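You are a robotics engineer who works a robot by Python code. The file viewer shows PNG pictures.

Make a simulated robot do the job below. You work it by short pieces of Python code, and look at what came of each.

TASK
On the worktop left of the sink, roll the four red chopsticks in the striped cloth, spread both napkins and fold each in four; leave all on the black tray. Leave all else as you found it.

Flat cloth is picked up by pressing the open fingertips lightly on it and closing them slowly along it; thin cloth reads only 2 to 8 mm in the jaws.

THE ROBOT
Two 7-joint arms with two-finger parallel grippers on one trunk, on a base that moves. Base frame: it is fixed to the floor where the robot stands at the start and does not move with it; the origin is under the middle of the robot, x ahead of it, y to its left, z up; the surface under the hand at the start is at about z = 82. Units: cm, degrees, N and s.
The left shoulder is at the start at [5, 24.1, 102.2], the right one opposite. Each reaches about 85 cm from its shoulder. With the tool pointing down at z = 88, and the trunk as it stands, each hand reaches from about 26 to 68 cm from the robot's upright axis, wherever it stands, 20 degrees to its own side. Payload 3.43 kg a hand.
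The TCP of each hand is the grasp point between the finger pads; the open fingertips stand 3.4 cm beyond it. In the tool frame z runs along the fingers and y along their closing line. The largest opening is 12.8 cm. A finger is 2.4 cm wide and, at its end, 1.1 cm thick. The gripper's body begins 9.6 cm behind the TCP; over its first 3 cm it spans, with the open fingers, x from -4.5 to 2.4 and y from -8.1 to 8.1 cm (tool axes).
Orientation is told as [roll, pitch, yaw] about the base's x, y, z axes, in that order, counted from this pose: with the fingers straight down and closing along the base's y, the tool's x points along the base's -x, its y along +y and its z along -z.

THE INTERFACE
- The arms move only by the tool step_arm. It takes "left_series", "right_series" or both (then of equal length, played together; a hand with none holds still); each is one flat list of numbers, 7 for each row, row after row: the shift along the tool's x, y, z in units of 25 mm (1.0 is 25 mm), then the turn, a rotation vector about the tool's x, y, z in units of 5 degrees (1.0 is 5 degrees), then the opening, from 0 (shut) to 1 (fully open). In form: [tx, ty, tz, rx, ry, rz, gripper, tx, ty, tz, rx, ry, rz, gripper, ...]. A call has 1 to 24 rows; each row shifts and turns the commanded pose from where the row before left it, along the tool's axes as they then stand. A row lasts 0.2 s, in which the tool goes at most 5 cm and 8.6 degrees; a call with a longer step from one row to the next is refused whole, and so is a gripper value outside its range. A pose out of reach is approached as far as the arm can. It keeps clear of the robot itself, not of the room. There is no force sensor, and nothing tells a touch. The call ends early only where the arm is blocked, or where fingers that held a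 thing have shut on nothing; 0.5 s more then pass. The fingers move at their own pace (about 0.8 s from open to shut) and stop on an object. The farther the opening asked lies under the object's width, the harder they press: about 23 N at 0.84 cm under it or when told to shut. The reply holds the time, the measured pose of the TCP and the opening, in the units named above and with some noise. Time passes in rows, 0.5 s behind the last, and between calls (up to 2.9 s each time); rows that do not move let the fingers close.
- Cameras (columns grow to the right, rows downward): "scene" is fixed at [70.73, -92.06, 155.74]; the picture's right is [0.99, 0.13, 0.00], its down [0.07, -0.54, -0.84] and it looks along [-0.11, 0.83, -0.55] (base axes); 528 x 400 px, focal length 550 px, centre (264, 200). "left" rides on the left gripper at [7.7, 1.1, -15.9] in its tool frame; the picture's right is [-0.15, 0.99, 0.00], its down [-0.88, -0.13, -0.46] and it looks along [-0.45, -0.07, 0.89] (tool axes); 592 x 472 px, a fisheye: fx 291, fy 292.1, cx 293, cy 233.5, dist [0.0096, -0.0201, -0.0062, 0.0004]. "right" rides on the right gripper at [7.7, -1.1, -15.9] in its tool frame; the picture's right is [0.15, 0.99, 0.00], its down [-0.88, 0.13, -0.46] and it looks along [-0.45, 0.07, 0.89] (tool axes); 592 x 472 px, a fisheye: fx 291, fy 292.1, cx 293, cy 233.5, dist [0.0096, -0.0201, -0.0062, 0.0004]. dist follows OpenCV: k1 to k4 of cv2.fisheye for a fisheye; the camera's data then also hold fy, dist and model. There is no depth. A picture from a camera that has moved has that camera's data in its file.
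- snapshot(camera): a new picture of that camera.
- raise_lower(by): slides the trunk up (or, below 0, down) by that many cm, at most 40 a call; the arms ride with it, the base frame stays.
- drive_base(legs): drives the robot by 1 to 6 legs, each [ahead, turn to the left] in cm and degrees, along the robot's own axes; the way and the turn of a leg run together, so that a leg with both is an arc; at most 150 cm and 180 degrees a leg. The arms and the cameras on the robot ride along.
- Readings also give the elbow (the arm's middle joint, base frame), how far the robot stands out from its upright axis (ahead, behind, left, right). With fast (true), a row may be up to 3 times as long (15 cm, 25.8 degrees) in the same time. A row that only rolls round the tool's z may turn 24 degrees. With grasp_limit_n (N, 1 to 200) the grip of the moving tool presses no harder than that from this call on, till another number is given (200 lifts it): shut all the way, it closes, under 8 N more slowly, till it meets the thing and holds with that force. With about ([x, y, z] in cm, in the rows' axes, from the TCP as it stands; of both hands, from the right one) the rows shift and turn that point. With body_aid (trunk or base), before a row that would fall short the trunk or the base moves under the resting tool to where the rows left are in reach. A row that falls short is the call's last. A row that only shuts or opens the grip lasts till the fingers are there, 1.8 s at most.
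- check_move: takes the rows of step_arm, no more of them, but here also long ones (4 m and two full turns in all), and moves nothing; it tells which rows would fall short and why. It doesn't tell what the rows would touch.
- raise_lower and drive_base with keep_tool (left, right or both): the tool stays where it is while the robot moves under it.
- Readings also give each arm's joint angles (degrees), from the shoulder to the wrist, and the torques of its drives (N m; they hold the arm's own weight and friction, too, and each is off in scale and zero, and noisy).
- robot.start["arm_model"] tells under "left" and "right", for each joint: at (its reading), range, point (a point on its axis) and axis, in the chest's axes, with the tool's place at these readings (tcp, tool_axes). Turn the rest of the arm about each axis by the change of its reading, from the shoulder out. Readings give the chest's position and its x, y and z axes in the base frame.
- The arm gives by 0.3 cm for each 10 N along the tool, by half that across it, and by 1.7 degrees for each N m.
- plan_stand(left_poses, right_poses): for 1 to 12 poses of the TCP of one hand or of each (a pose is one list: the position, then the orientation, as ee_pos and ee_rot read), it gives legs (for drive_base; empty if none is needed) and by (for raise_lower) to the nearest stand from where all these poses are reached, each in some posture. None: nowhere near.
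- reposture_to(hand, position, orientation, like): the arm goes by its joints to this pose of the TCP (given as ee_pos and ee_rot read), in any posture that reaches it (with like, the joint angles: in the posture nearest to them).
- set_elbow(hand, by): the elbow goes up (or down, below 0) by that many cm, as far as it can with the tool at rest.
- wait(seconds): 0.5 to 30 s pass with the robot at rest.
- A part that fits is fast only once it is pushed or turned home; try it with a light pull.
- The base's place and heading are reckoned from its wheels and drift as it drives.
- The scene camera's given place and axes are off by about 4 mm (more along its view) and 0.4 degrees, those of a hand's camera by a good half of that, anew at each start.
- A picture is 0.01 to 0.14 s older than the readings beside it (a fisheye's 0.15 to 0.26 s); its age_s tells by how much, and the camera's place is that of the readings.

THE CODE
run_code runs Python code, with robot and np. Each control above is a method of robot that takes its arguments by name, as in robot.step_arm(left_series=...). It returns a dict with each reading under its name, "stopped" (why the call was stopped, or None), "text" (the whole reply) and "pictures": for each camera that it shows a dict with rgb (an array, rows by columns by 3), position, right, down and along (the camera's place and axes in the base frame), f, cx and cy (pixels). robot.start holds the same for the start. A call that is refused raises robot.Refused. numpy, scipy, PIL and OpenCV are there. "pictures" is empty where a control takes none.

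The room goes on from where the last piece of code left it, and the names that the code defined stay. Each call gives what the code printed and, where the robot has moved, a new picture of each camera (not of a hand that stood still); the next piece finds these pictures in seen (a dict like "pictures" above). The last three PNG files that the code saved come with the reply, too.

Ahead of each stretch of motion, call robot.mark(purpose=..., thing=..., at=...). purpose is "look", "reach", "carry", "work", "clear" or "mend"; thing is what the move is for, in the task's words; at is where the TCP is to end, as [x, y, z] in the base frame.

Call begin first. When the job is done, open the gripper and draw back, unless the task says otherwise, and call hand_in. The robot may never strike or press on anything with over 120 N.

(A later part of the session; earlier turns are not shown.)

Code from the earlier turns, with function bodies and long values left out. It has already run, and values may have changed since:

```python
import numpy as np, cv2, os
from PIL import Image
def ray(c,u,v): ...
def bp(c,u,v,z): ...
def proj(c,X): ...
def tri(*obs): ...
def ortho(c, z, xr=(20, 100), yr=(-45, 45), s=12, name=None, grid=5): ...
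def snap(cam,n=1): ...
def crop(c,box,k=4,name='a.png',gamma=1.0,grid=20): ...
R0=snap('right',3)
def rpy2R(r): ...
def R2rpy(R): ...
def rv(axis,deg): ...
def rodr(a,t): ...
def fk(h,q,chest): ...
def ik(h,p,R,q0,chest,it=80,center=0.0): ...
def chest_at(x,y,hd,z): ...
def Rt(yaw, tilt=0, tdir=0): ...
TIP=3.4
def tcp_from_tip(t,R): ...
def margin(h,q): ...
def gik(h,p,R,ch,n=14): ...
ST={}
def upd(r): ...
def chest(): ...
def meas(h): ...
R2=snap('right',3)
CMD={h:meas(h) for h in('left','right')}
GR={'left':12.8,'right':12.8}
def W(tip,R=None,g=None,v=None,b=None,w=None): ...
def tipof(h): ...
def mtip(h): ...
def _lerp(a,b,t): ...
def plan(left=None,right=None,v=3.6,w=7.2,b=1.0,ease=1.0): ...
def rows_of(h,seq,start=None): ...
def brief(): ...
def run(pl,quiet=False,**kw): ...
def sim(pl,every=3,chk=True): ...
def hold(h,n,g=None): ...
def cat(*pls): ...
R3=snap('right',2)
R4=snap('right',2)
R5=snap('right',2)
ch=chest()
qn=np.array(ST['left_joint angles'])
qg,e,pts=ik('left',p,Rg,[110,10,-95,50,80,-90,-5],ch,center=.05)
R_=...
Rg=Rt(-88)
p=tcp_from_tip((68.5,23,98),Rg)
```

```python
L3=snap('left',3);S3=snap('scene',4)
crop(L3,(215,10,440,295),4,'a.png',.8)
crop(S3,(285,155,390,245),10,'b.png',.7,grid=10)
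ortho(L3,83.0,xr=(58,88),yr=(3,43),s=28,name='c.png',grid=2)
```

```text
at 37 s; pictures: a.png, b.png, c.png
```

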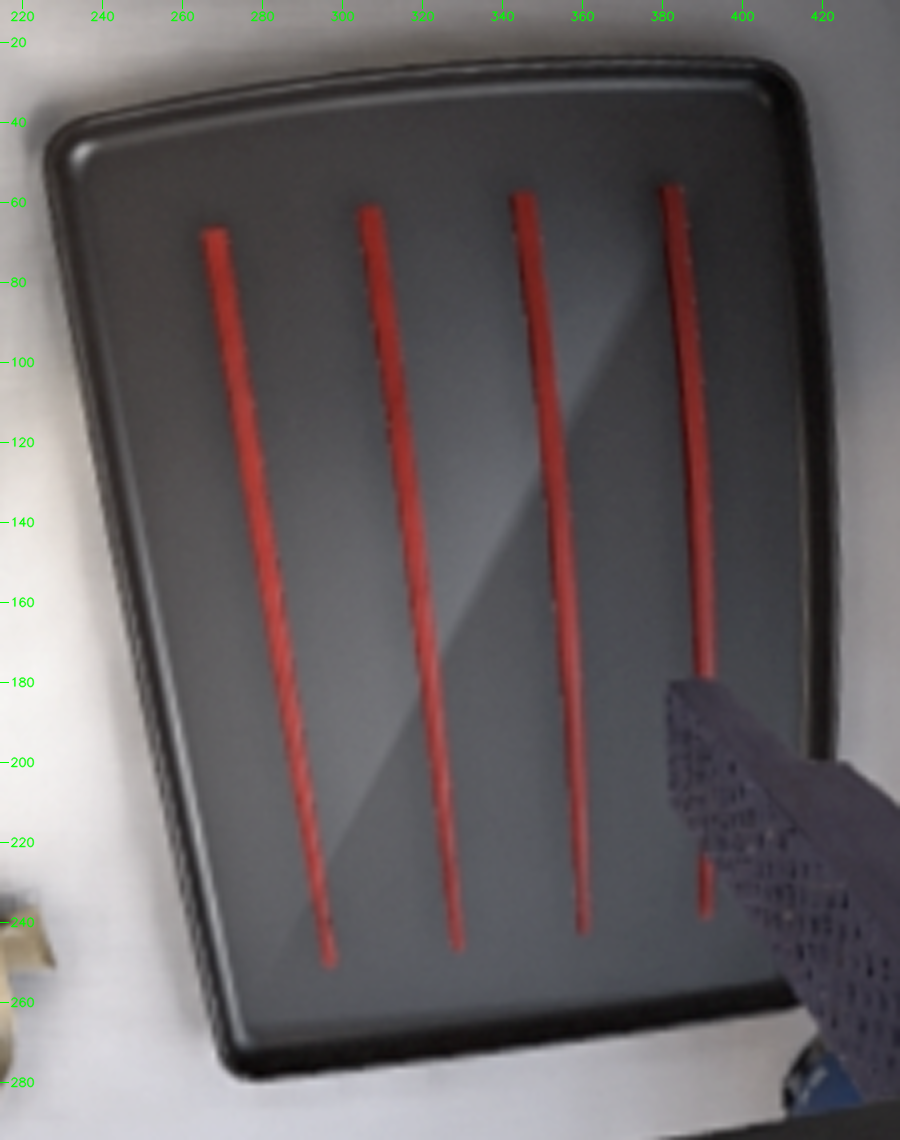

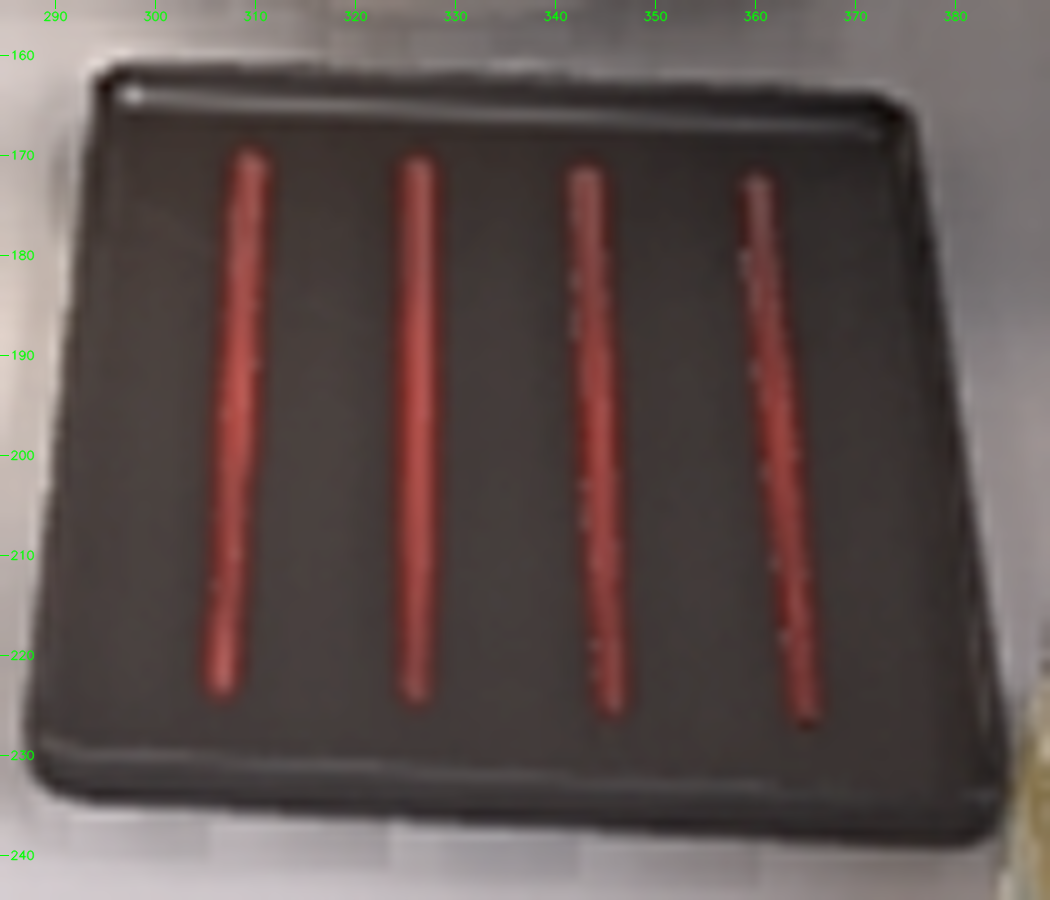

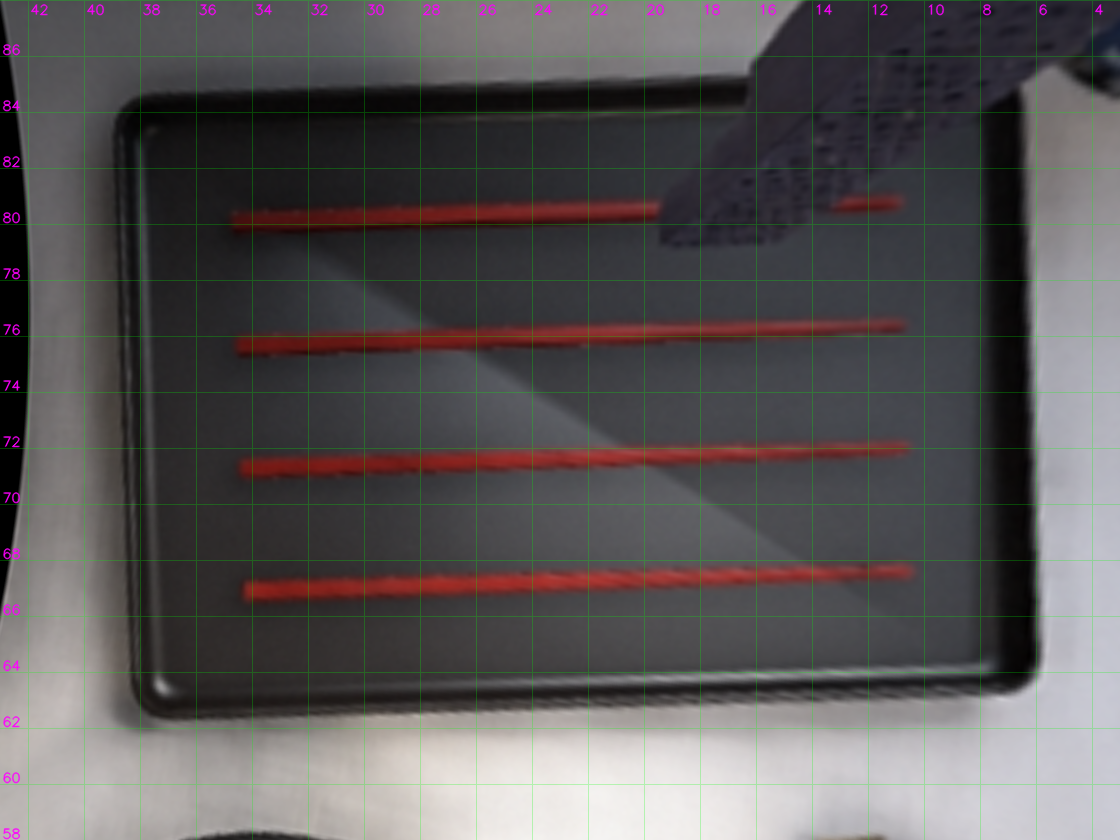

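```python
Le=[(268,66.5),(307,61),(345.3,57.5),(382.5,55.5)];Lt=[(297,251),(328.7,247),(360.3,243),(391,239)]
Se=[(309.6,169.8),(326.3,170.4),(343,171.3),(360.2,172.2)];St=[(306.6,223.8),(326,224.6),(345.6,225.6),(365.2,226.5)]
for a,b in zip(Le+Lt,Se+St): print(tri((L3,*a),(S3,*b)))
def tipsproj(c,h,pose,w):
    p,R=pose; return [proj(c,p+R@np.array([x,y*w/2,3.4])).round(1) for y in(-1,1) for x in(1.2,-1.2)]
print(tipsproj(L3,'left',meas('left'),12.8))
print(tipsproj(R0,'right',(np.array(robot.start['right_ee_pos']),rpy2R(robot.start['right_ee_rot'])),12.8))
a=np.hstack([crop(L3,(175,190,225,250),9,None,.7,10),crop(L3,(370,165,420,225),9,None,.7,10)])
b=np.hstack([crop(R0,(170,165,220,225),9,None,.7,10),crop(R0,(360,190,410,250),9,None,.7,10)])
Image.fromarray(np.vstack([a,b])).save('a.png')
```

```text
(array([66.63, 34.3 , 83.4 ]), [np.float64(0.3191714921369001), np.float64(0.3191714921368852)])
(array([70.99, 34.39, 83.54]), [np.float64(0.3027417747853725), np.float64(0.3027417747853591)])
(array([75.31, 34.51, 83.57]), [np.float64(0.2702957261220823), np.float64(0.2702957261220715)])
(array([79.72, 34.7 , 83.54]), [np.float64(0.21900966988332118), np.float64(0.2190096698833043)])
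(array([67.35, 10.4 , 82.91]), [np.float64(0.24705489254315532), np.float64(0.24705489254312618)])
(array([71.73, 10.59, 82.99]), [np.float64(0.23348031143270323), np.float64(0.23348031143268944)])
(array([76.13, 10.74, 83.05]), [np.float64(0.2183643988659487), np.float64(0.2183643988659572)])
(array([80.51, 10.9 , 83.12]), [np.float64(0.2202169181918553), np.float64(0.22021691819184838)])
[array([204.6, 203.8]), array([212.9, 232.9]), array([381., 179.]), array([382. , 210.1])]
[array([207.4, 179.7]), array([206.4, 210.7]), array([383.5, 204.5]), array([375.2, 233.4])]
at 37 s; pictures: a.png
```

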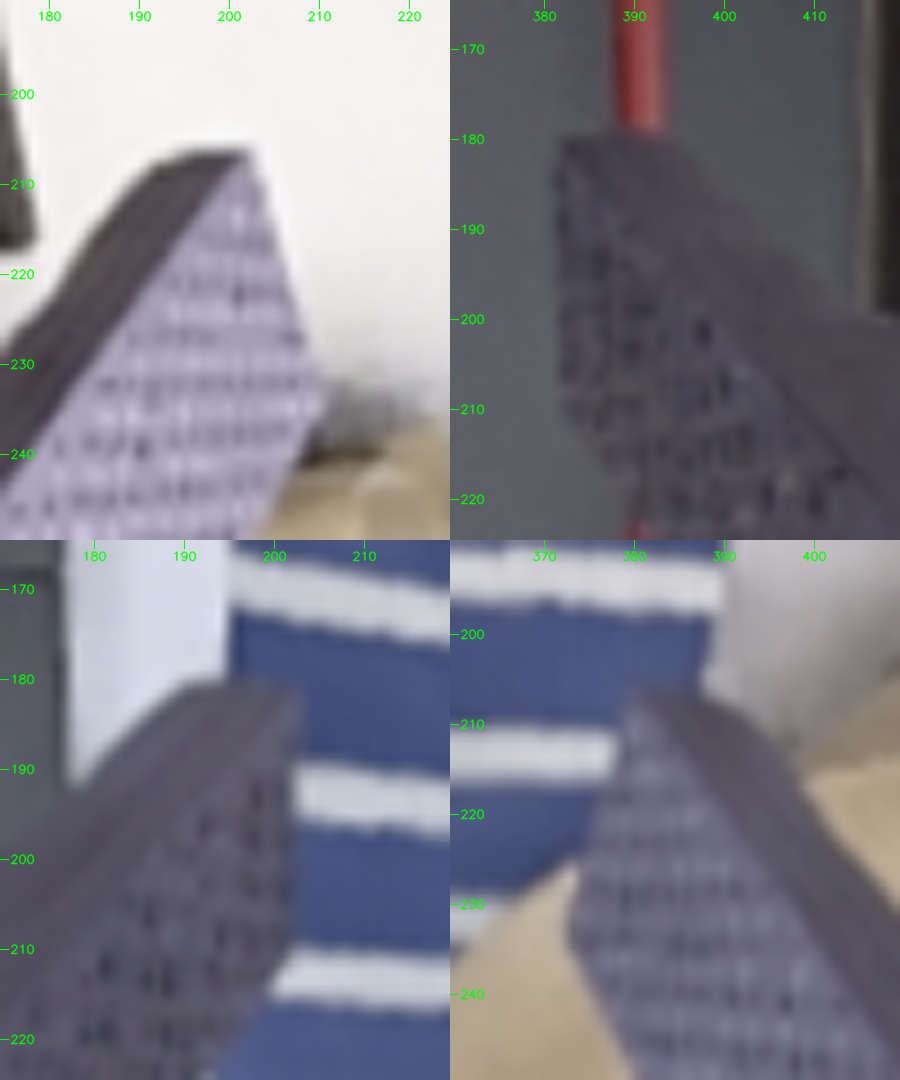

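```python
robot.mark(purpose='reach',thing='red chopsticks',at=[69.3,24.5,86.1])
pl=plan(left=[W((69.3,24.5,88),Rt(-88),7.0),W((69.3,24.5,83.8),v=2)])
run(pl)
L4=snap('left',3)
crop(L4,(150,0,450,330),3,'a.png',.8)
print(ST['left_joint torques'])
```

```text
left tip [69.28 24.45 83.82] err [-0.02 -0.05  0.02] rot [-0.1, -0.1, -88.0] w 7.04 q [94.6, 36.4, -97.5, 60.2, 95.7, -87.8, -59.0] elb [42.1, 37.3, 111.8]
right tip [ 42.86 -23.96  96.05] err [-0.14  0.04  0.05] rot [0.3, 0.0, 0.0] w 4.96 q [104.4, 50.0, -81.2, 116.6, -72.4, 103.0, -116.2] elb [28.3, -49.3, 115.6]
t 38.2 chest [7.25, -0.42, 109.95]
[16.04, 0.68, 6.4, -0.23, -0.14, 0.05, 0.12]
at 38 s; pictures: scene, left, a.png
```

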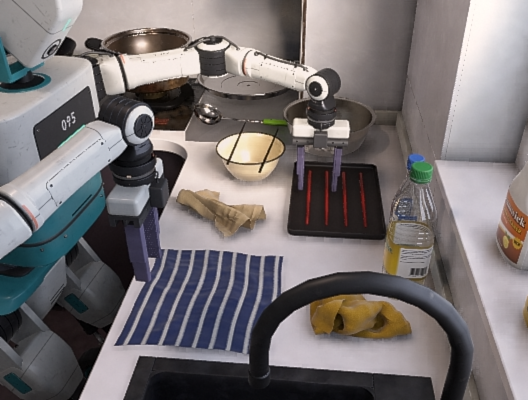

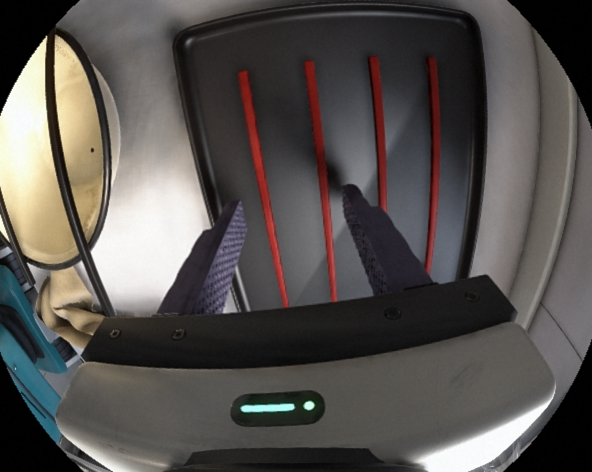

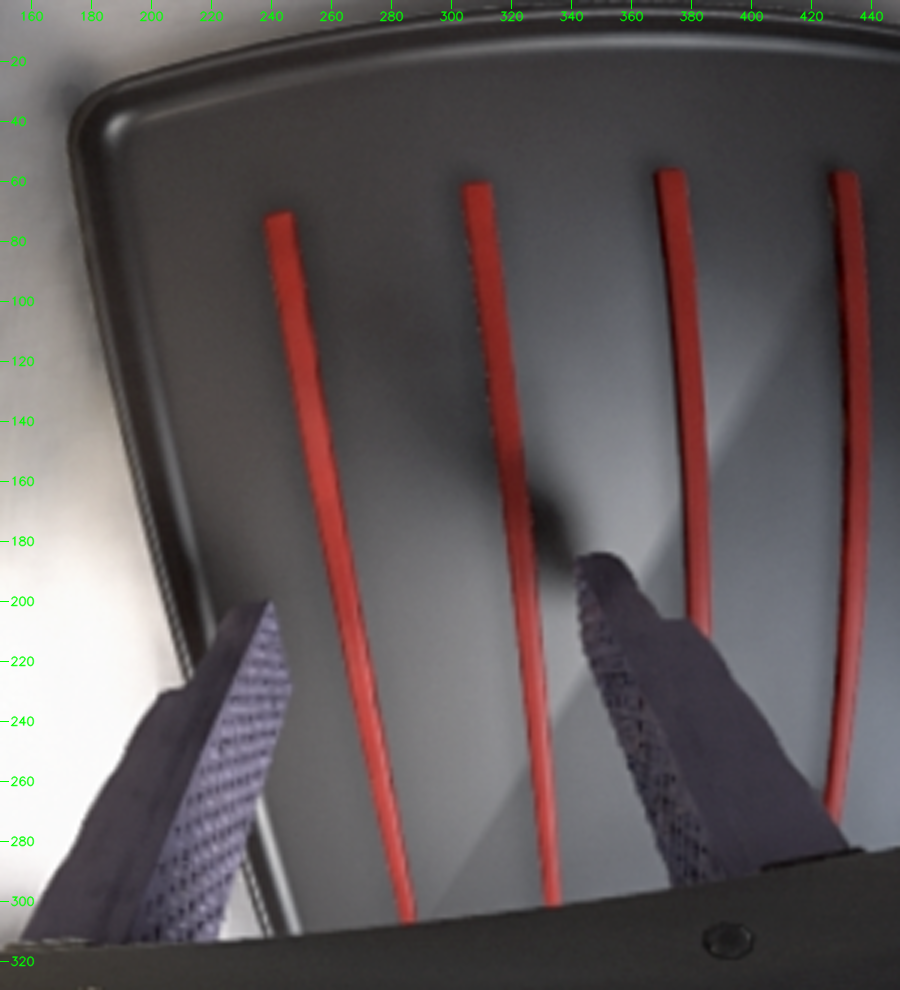

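```python
def red_center(c,v,u0,u1):
    row=c['rgb'][v-1:v+2,u0:u1].astype(float).mean(0); w=np.clip(row[:,0]-row[:,1]-8,0,None); return (w*np.arange(u0,u1)).sum()/w.sum()
Le4=[(242.5,70.3),(308.3,60.3),(372.8,56),(430.5,56.8)]
for a,b in zip(Le,Le4): print(tri((L3,*a),(L4,*b)))
for z in (82.6,82.9,83.2,83.5):
    o=[]
    for c,E in((L3,Le),(L4,Le4)):
        X=np.array([bp(c,red_center(c,int(v)+6,int(u)-10,int(u)+11),int(v)+6,z) for u,v in E]); o.append(np.linalg.norm(X[3]-X[0]))
    print(z,o)
```

```text
(array([66.88, 34.36, 82.41]), [np.float64(0.031091380634598084), np.float64(0.031091380634608513)])
(array([71.49, 34.7 , 80.42]), [np.float64(0.04689391572950285), np.float64(0.04689391572949855)])
(array([75.63, 34.5 , 83.34]), [np.float64(0.06006077341599145), np.float64(0.060060773415998116)])
(array([80.17, 34.72, 82.82]), [np.float64(0.09496921561273045), np.float64(0.09496921561272796)])
82.6 [np.float64(13.344288541815432), np.float64(13.465130657478309)]
82.9 [np.float64(13.228686850722585), np.float64(13.267694724084192)]
83.2 [np.float64(13.113085159629767), np.float64(13.070258790690072)]
83.5 [np.float64(12.997483468536934), np.float64(12.87282285729597)]
at 38 s; pictures: none, as the robot has not moved
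```

```python
def tq(h): return np.array(ST[h+'_joint torques'])
for z in (82.6,82.35,82.1):
    run(plan(left=[W((69.3,24.5,z),v=1)],ease=0),quiet=True)
    e=(mtip('left')-tipof('left')); print(z,e,tq('left'),ST['chest position'])
    if e[2]>0.09 or tq('left')[0]<14: break
```

```text
82.6 [-0.01 -0.03 -0.02] [16.09  0.4   6.35 -0.23 -0.19  0.09  0.11] [7.26, -0.41, 109.95]
82.35 [-0.01 -0.04  0.17] [14.2   0.59  5.64  0.06 -0.07  0.2   0.15] [7.21, -0.43, 109.96]
at 39 s; pictures: scene, left
```

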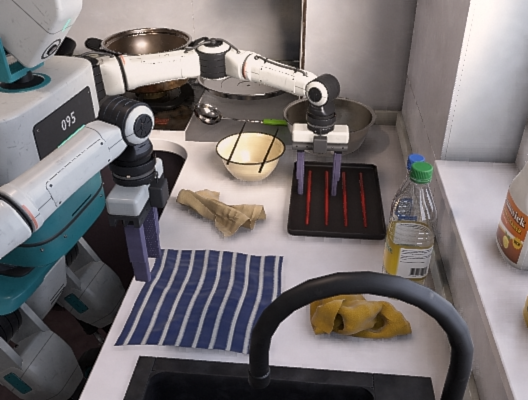

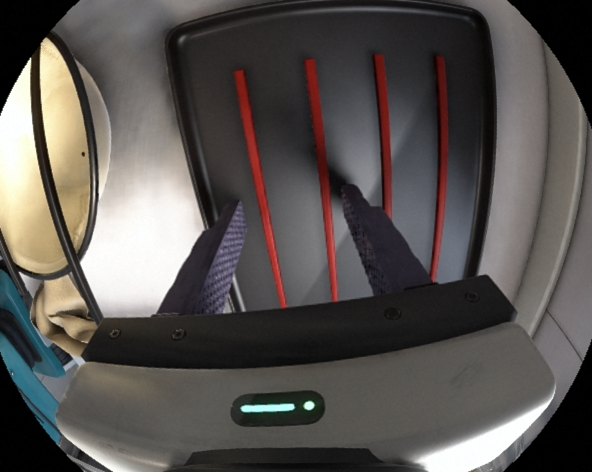

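```python
robot.mark(purpose='reach',thing='red chopsticks',at=[69.3,24.5,86.0])
t=np.array([69.3,24.5,82.62]);Rg=Rt(-88)
run({'left':[(t,Rg,g) for g in (7.0,5.8,4.6,3.4,2.4,1.6,0.0)]},grasp_limit_n=12)
```

```text
left tip [69.3  24.45 82.62] err [-0.   -0.05  0.  ] rot [0.1, 0.0, -88.0] w 1.26 q [93.3, 36.6, -97.4, 60.6, 95.0, -86.5, -58.7] elb [42.1, 37.4, 111.2]
right tip [ 42.86 -23.96  96.04] err [-0.14  0.04  0.04] rot [0.3, 0.0, 0.0] w 4.96 q [104.4, 50.0, -81.2, 116.6, -72.4, 103.0, -116.2] elb [28.3, -49.3, 115.6]
t 47.3 chest [7.25, -0.42, 109.95]
at 48 s; pictures: scene, left
```

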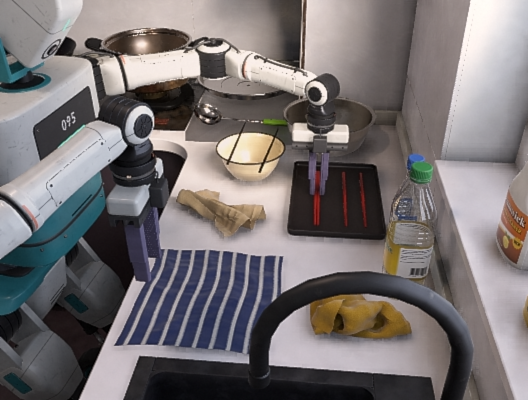

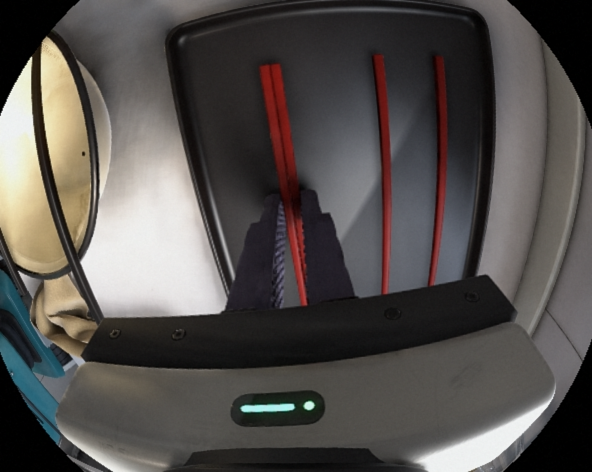

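```python
robot.mark(purpose='carry',thing='red chopsticks',at=[51.9,-9.0,86.0])
pl=plan(left=[W((69,24,90.5),v=2.5),W((53,-6,91),Rt(-170),b=2),W((51.9,-9.0,86),Rt(-178.3)),W((51.9,-9.0,82.6),v=1.5)],
        right=[W(None),W((42,-28,96)),W(None),W(None)])
sim(pl,every=5)
```

```text
left 4 [67.3 20.8 90.6] [100.  36. -94.  66.  97. -95. -60.] 0.0 elb [ 42.  37. 114.] wr [ 67.  21. 118.]
left 9 [60.5  8.  90.8] [102.  27. -94.  81. 100. -93. -72.] 0.0 elb [ 44.  33. 116.] wr [ 60.   8. 118.]
left 14 [53.7 -4.8 90.9] [103.  11. -93.  82. 103. -91. -90.] 0.0 elb [ 45.  24. 117.] wr [ 54.  -5. 118.]
left 19 [51.9 -9.  82.6] [ 94.   4. -96.  80.  95. -85. -97.] 0.0 elb [ 45.  20. 112.] wr [ 52.  -9. 110.]
left 20 rows; min margin 20 max err 0.0
right 4 [ 42.9 -24.4  96. ] [ 115.   51.  -94.  117.  -69.   97. -119.] 0.0 elb [ 27. -49. 119.] wr [ 43. -24. 123.]
right 9 [ 42.5 -26.1  96. ] [ 117.   54.  -96.  117.  -69.   97. -122.] 0.0 elb [ 25. -50. 119.] wr [ 42. -26. 123.]
right 14 [ 42.  -27.8  96. ] [ 117.   57.  -97.  118.  -69.   98. -124.] 0.0 elb [ 24. -51. 118.] wr [ 42. -28. 123.]
right 19 [ 42. -28.  96.] [ 117.   57.  -96.  118.  -69.   98. -124.] 0.0 elb [ 24. -51. 118.] wr [ 42. -28. 123.]
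right 20 rows; min margin 14 max err 0.0
every row is in reach
at 49 s; pictures: scene
```

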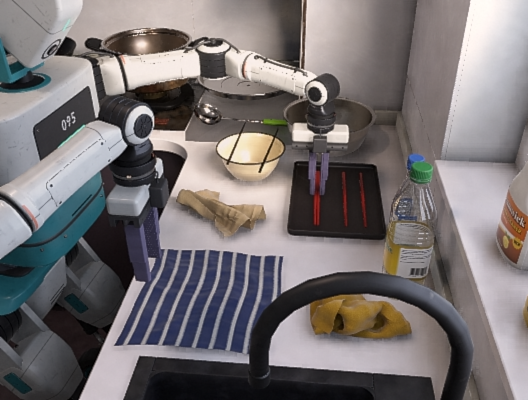

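```python
run(pl); print(tq('left'))
```

```text
left tip [51.83 -9.03 82.58] err [-0.07 -0.03 -0.02] rot [0.1, 0.1, -178.2] w 1.26 q [93.3, 4.1, -95.4, 80.4, 94.1, -85.4, -96.5] elb [45.5, 20.3, 111.8]
right tip [ 41.84 -27.92  96.1 ] err [-0.16  0.08  0.1 ] rot [0.3, -0.1, 0.0] w 4.96 q [104.7, 57.6, -81.5, 118.6, -72.5, 104.0, -121.8] elb [24.9, -51.6, 115.1]
t 55.1 chest [7.23, -0.41, 110.18]
[14.89  1.08  7.24 -0.11 -0.17  0.06  0.17]
at 55 s; pictures: scene, right, left
```

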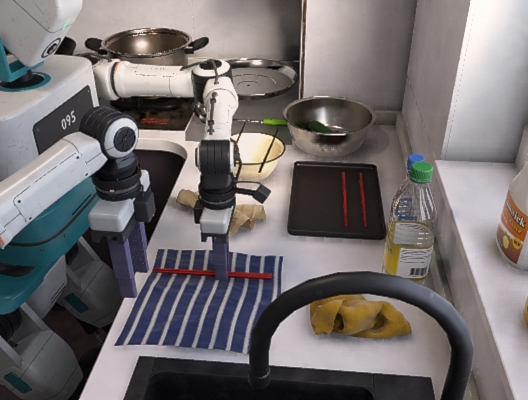

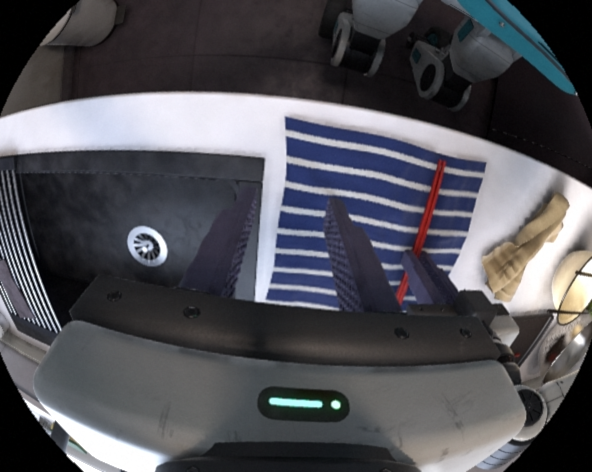

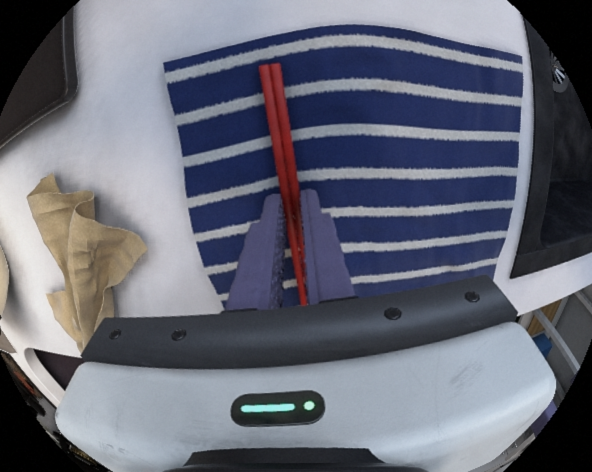

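```python
L5=snap('left',2);R6=snap('right',2);S5=snap('scene',2)
kw=dict(xr=(32,68),yr=(-33,3),s=15,grid=2)
Image.fromarray(np.vstack([np.hstack([ortho(L5,82.4,**kw),ortho(R6,82.4,**kw)]),np.hstack([ortho(S5,82.4,**kw),ortho(R6,83.0,**kw)])])).save('a.png')
```

```text
at 59 s; pictures: a.png
```

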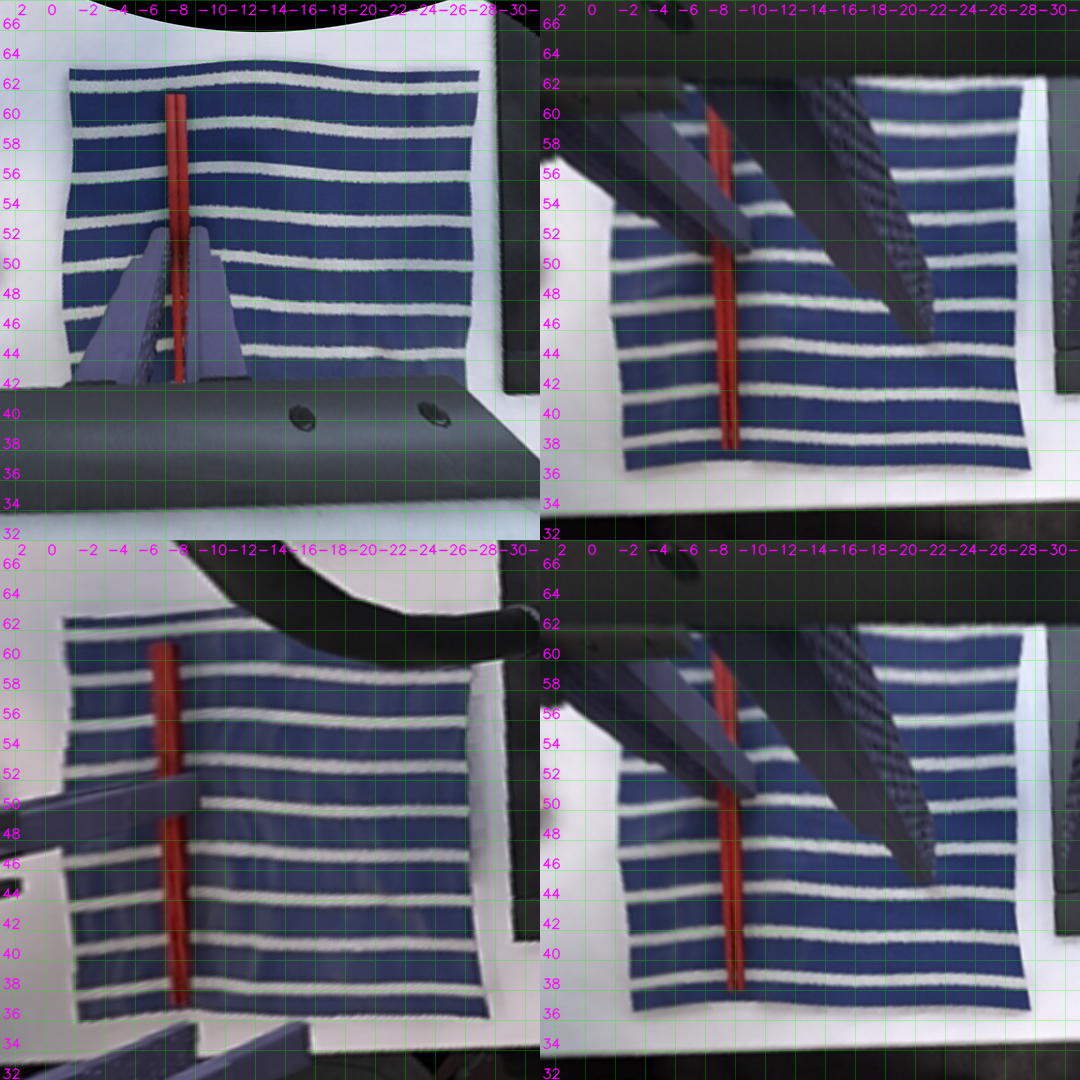

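```python
robot.mark(purpose='carry',thing='red chopsticks',at=[52.4,-9.0,85.9])
t=np.array([52.4,-9.0,82.5]);Rg=CMD['left'][1]
run({'left':[(t,Rg,0.0),(t,Rg,0.0),(t,Rg,2.6)]},quiet=True)
robot.mark(purpose='reach',thing='red chopsticks',at=[74.9,24.7,86.0])
pl=plan(left=[W((52.4,-9,89.5),None,3.5,v=2.5),W((62,8,91),Rt(-135),9,b=3),W((74.6,24.7,88),Rt(-88),12.8),W((74.9,24.7,83.9),v=2)])
sim(pl,every=0)
```

```text
left 19 rows; min margin 22 max err 0.0
every row is in reach
at 60 s; pictures: scene, left
```

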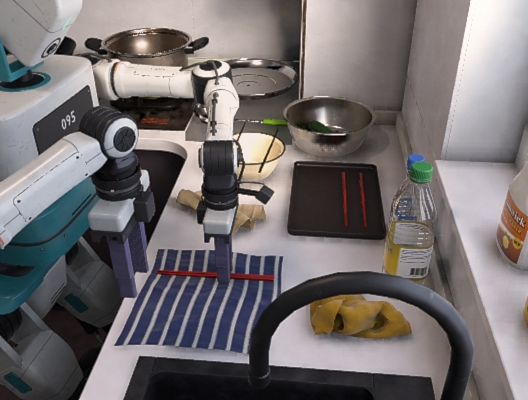

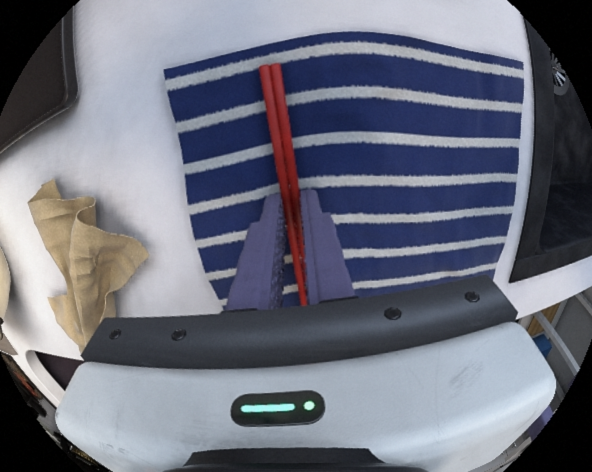

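```python
brief(); c=snap('left',1); crop(c,(200,40,400,320),3,'a.png')
```

```text
left tip [52.39 -9.03 82.49] err [-0.01 -0.03 -0.01] rot [0.0, 0.0, -178.2] w 2.55 q [93.1, 3.8, -95.4, 79.0, 94.1, -85.5, -97.7] elb [45.5, 20.2, 111.7]
right tip [ 41.83 -27.96  96.08] err [-0.17  0.04  0.08] rot [0.2, 0.0, 0.0] w 4.96 q [104.7, 57.6, -81.5, 118.6, -72.5, 104.1, -121.8] elb [24.9, -51.6, 115.1]
t 60.3 chest [7.25, -0.42, 110.16]
at 60 s; pictures: a.png
```

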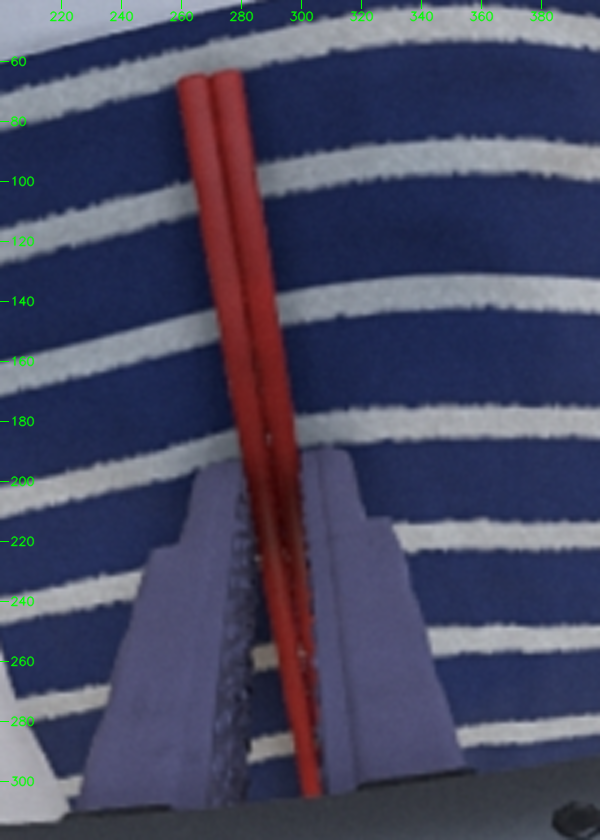

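```python
run(pl)
L6=snap('left',2); ortho(L6,82.8,xr=(62,88),yr=(10,42),s=28,name='a.png',grid=2)
print(tq('left'))
```

```text
left tip [74.84 24.7  83.82] err [-0.06 -0.   -0.08] rot [0.0, -0.2, -87.9] w 12.53 q [91.0, 20.2, -92.0, 26.4, 92.1, -90.1, -76.1] elb [45.1, 29.0, 110.7]
right tip [ 41.82 -27.95  96.08] err [-0.18  0.05  0.08] rot [0.2, 0.0, 0.0] w 4.96 q [104.7, 57.7, -81.5, 118.6, -72.6, 104.0, -121.8] elb [24.9, -51.6, 115.1]
t 64.5 chest [7.25, -0.42, 110.21]
[18.41  0.99  3.6   0.13 -0.13  0.09  0.16]
at 65 s; pictures: scene, left, a.png
```

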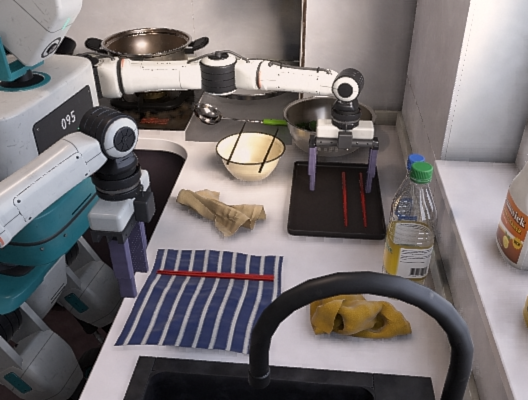

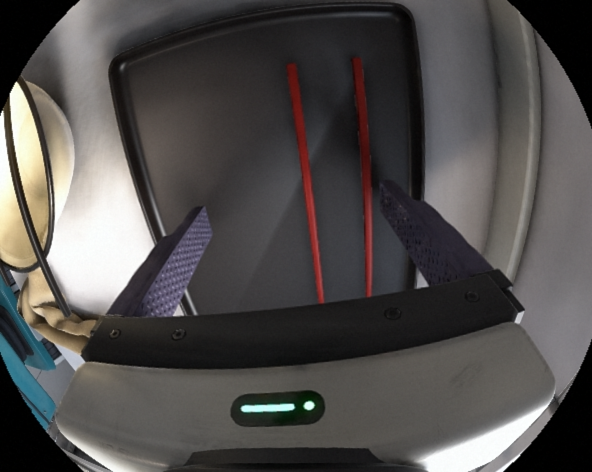

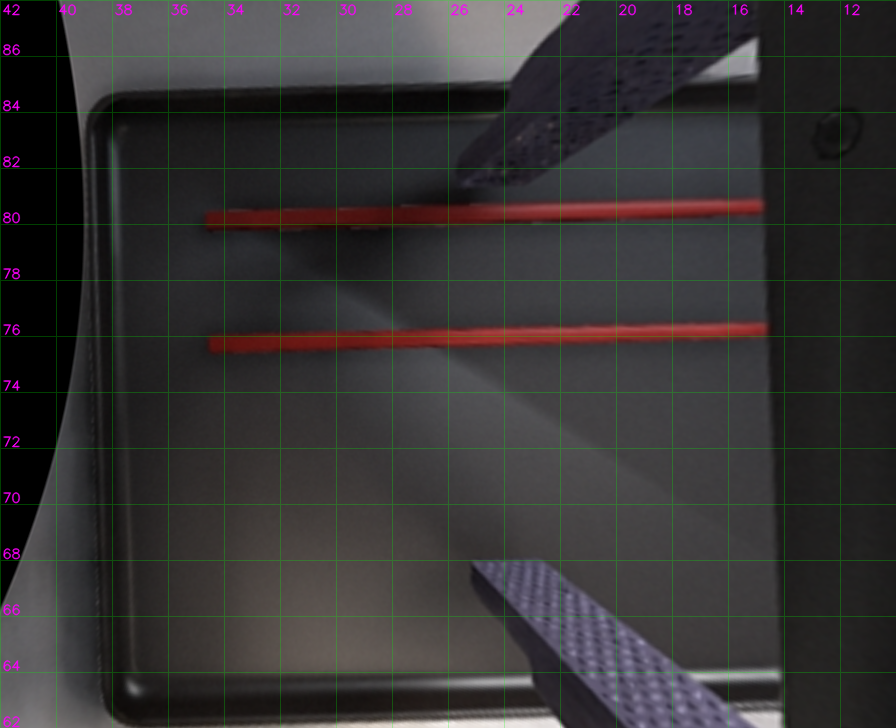

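```python
t=np.array([75.05,24.7,82.68]);Rg=Rt(-88)
run({'left':[(t+[0,0,.4],Rg,12.8),(t,Rg,12.8)]+[(t,Rg,g) for g in (11.5,10,8.5,7,5.6,4.3,3.1,2.0,0.0)]})
```

```text
left tip [75.04 24.68 82.62] err [-0.01 -0.02 -0.06] rot [0.0, -0.2, -87.9] w 1.26 q [89.8, 19.2, -91.8, 24.4, 91.8, -89.0, -77.1] elb [45.2, 28.4, 110.0]
right tip [ 41.83 -27.95  96.08] err [-0.17  0.05  0.08] rot [0.3, 0.0, 0.0] w 4.96 q [104.7, 57.7, -81.5, 118.6, -72.6, 104.0, -121.8] elb [24.9, -51.6, 115.1]
t 74.7 chest [7.25, -0.42, 110.21]
at 75 s; pictures: scene, left
```

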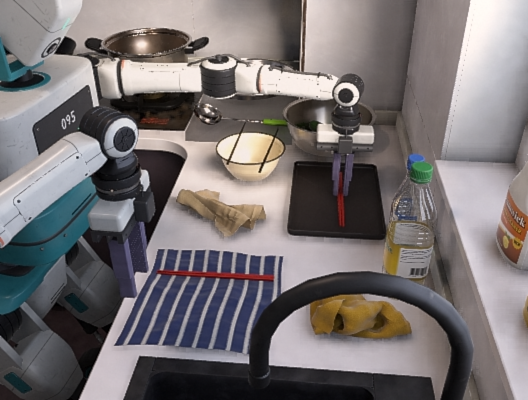

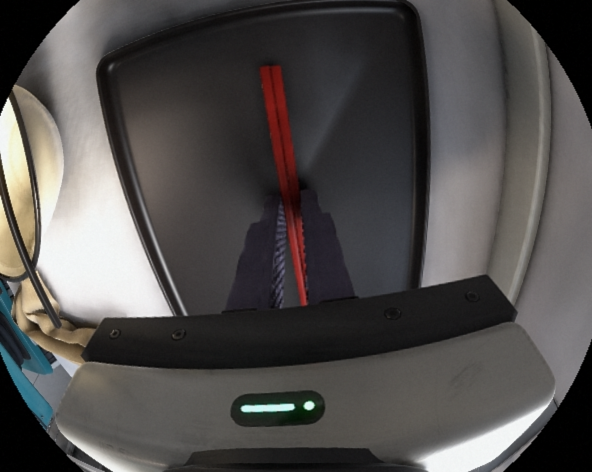

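```python
robot.mark(purpose='carry',thing='red chopsticks',at=[52.45,-10.5,86.6])
pl=plan(left=[W((73.5,24,90),v=2.5),W((54,-7,91),Rt(-170),b=2),W((52.45,-10.5,86.5),Rt(-178.3)),W((52.45,-10.5,83.2),v=1.5)])
run(pl)
L7=snap('left',2); crop(L7,(200,20,400,320),3,'a.png')
```

```text
left tip [ 52.42 -10.57  83.17] err [-0.03 -0.07 -0.03] rot [-0.1, -0.1, -178.4] w 1.26 q [92.3, 0.9, -93.2, 75.4, 93.1, -87.7, -98.4] elb [45.3, 18.6, 111.3]
right tip [ 41.84 -27.96  96.05] err [-0.16  0.04  0.05] rot [0.3, 0.0, 0.0] w 4.96 q [104.7, 57.7, -81.5, 118.6, -72.6, 104.0, -121.8] elb [24.9, -51.6, 115.1]
t 79.8 chest [7.25, -0.42, 110.19]
at 81 s; pictures: scene, left, a.png
```

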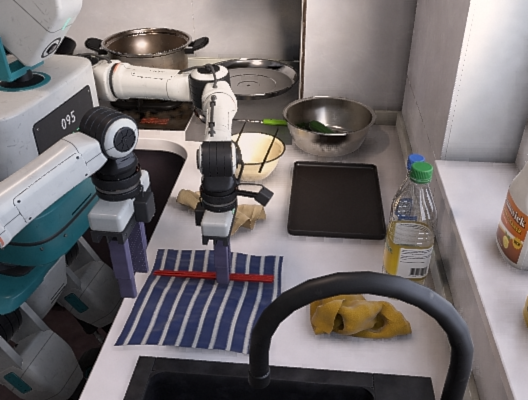

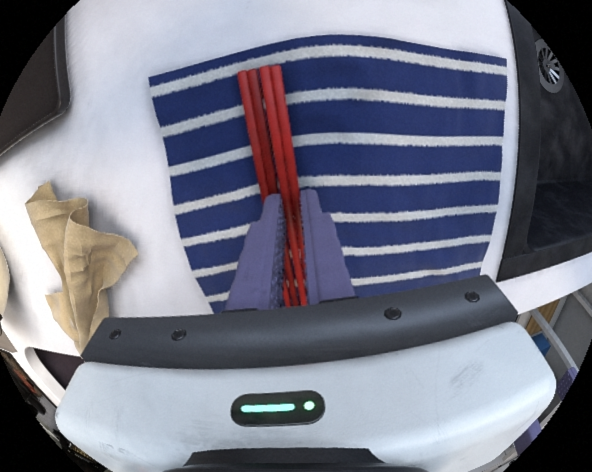

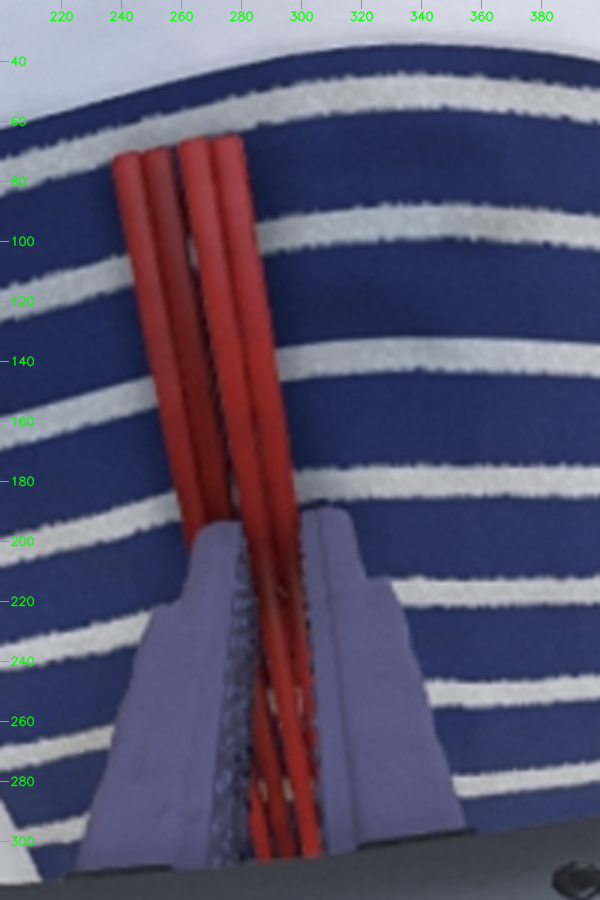

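```python
t=np.array([52.45,-10.5,83.1]);Rg=CMD['left'][1]
run({'left':[(t,Rg,3.4)]},quiet=True)
robot.mark(purpose='reach',thing='striped cloth',at=[57,-4.3,85.7])
pl=plan(left=[W((53,-10,87),v=2),W((57,-4.3,87),Rt(-180)),W((57,-4.3,82.3),v=1.5)],
        right=[W((42,-22,94),None,3.4),W((43,-4.4,87.5),Rt(0)),W((43,-4.4,82.3),v=1.5)])
sim(pl,every=0); run(pl); print(tq('left'),tq('right'))
```

```text
left 12 rows; min margin 24 max err 0.0
right 12 rows; min margin 14 max err 0.0
every row is in reach
left tip [56.98 -4.34 82.24] err [-0.02 -0.04 -0.06] rot [0.1, -0.2, 179.9] w 3.45 q [91.5, 10.0, -93.9, 76.0, 92.5, -86.8, -108.7] elb [45.6, 23.5, 110.8]
right tip [42.86 -4.32 82.35] err [-0.14  0.08  0.05] rot [0.1, 0.0, 0.0] w 3.47 q [92.3, 15.5, -93.7, 108.6, -88.8, 86.2, -92.6] elb [39.51, -34.2, 111.2]
t 86.4 chest [7.26, -0.42, 110.14]
[15.35  0.61  6.85  0.14 -0.19  0.1   0.16] [14.88  0.38  8.17 -0.76  0.   -0.01 -0.05]
at 86 s; pictures: scene, right, left
```

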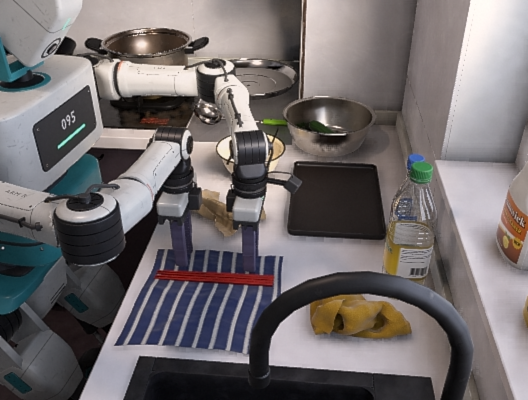

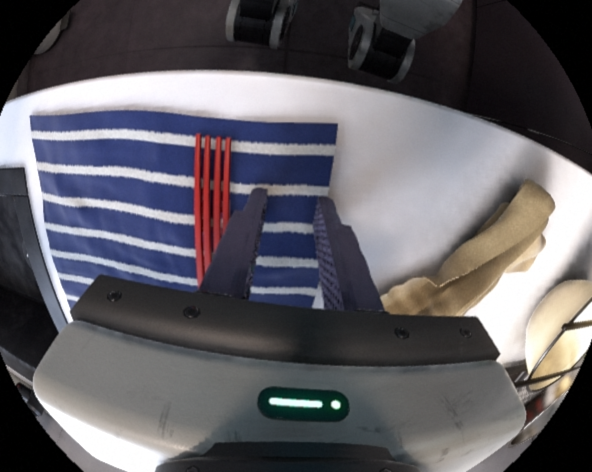

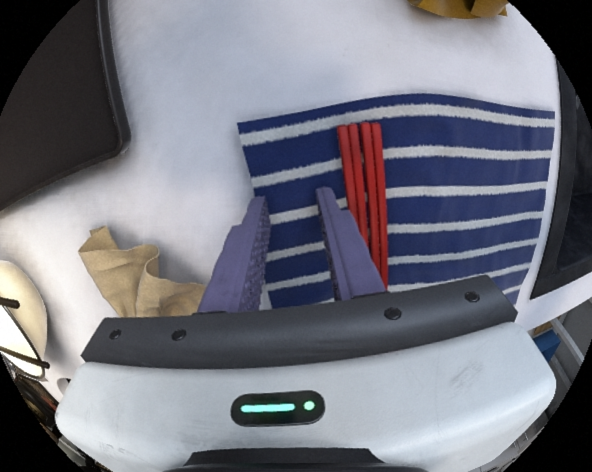

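```python
def press(hs,step=.2,thr=.11,nmax=4,first=None):
    e0={h:(mtip(h)-tipof(h))[2] for h in hs}; t0={h:tq(h) for h in hs}; todo=list(hs)
    for i in range(nmax):
        s=first if (i==0 and first) else step
        run({h:[(tipof(h)-[0,0,s],CMD[h][1],GR[h])] for h in todo},quiet=True)
        for h in list(todo):
            e=(mtip(h)-tipof(h))[2]-e0[h]; print(h,'cmd',tipof(h)[2].round(2),'meas',mtip(h)[2].round(2),'give',round(e,2),'dtq',(tq(h)-t0[h])[:4])
            if e>thr: todo.remove(h)
        if not todo: break
press(['left','right'],first=.3)
```

```text
left cmd 82.0 meas 82.14 give 0.2 dtq [-1.83 -0.33 -1.21 -0.19]
right cmd 82.0 meas 82.17 give 0.12 dtq [-1.03 -0.69 -1.11  0.16]
at 87 s; pictures: scene
```

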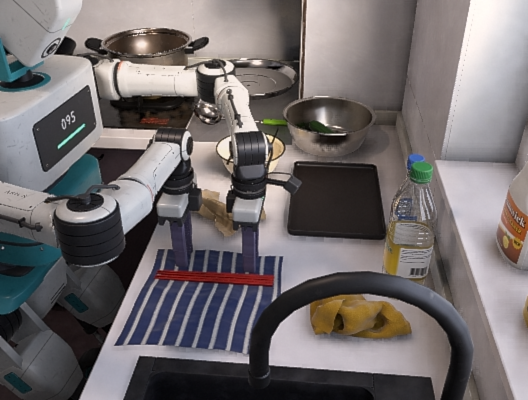

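```python
ZT=82.1
def close_seq(h,gs): return [(tipof(h),CMD[h][1],g) for g in gs]
gs=(2.8,2.2,1.6,0.0)
run({h:close_seq(h,gs) for h in('left','right')},grasp_limit_n=15)
```

```text
left tip [56.98 -4.33 82.14] err [-0.02 -0.03  0.14] rot [-0.2, 0.1, 179.9] w 0.2 q [91.4, 9.8, -94.0, 76.0, 92.2, -86.8, -108.5] elb [45.6, 23.41, 110.8]
right tip [42.83 -4.34 82.17] err [-0.17  0.06  0.17] rot [0.1, 0.0, -0.1] w 0.19 q [92.1, 15.5, -93.9, 108.6, -89.2, 86.1, -92.5] elb [39.5, -34.2, 111.1]
t 88.8 chest [7.21, -0.41, 110.14]
at 89 s; pictures: scene, right, left
```

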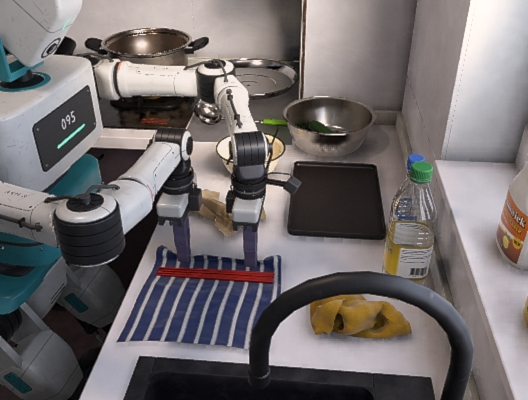

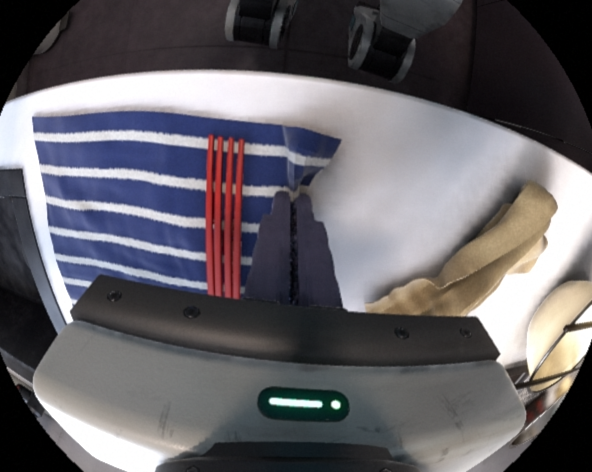

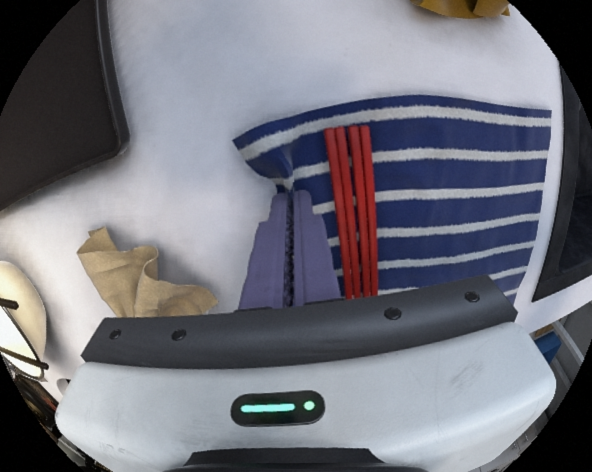

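```python
robot.mark(purpose='work',thing='striped cloth',at=[57,-11,87.8])
def arc(x,yaw,pts): return [W((x,y,z),Rt(yaw,t,90),v=1.2,w=5) for y,z,t in pts]
pts=[(-4.9,84.3,4),(-7.4,85.8,10),(-10.2,85.0,16)]
pl=plan(left=arc(57,-180,pts),right=arc(43,0,pts)); sim(pl,every=0)
run(cat(pl,{h:[pl[h][-1]] for h in pl}))
def views(name='a.png',sb=(100,215,310,365),k=5):
    global S,R_,L_
    S=snap('scene',2); crop(S,sb,k,name,.8)
views()
```

```text
left 9 rows; min margin 4 max err 0.0
right 9 rows; min margin 24 max err 0.0
every row is in reach
left tip [ 57.01 -10.02  84.96] err [ 0.01  0.18 -0.04] rot [-15.5, 0.0, -179.8] w 0.2 q [94.1, -18.0, -97.1, 40.9, 92.1, -101.5, -116.3] elb [42.1, 8.9, 112.0]
right tip [ 42.85 -10.16  85.02] err [-0.15  0.04  0.02] rot [15.8, -0.2, -0.2] w 0.2 q [88.2, 40.5, -86.2, 120.7, -85.9, 77.6, -105.6] elb [32.8, -45.8, 109.5]
t 91.0 chest [7.26, -0.43, 110.14]
at 91 s; pictures: scene, right, left, a.png
```

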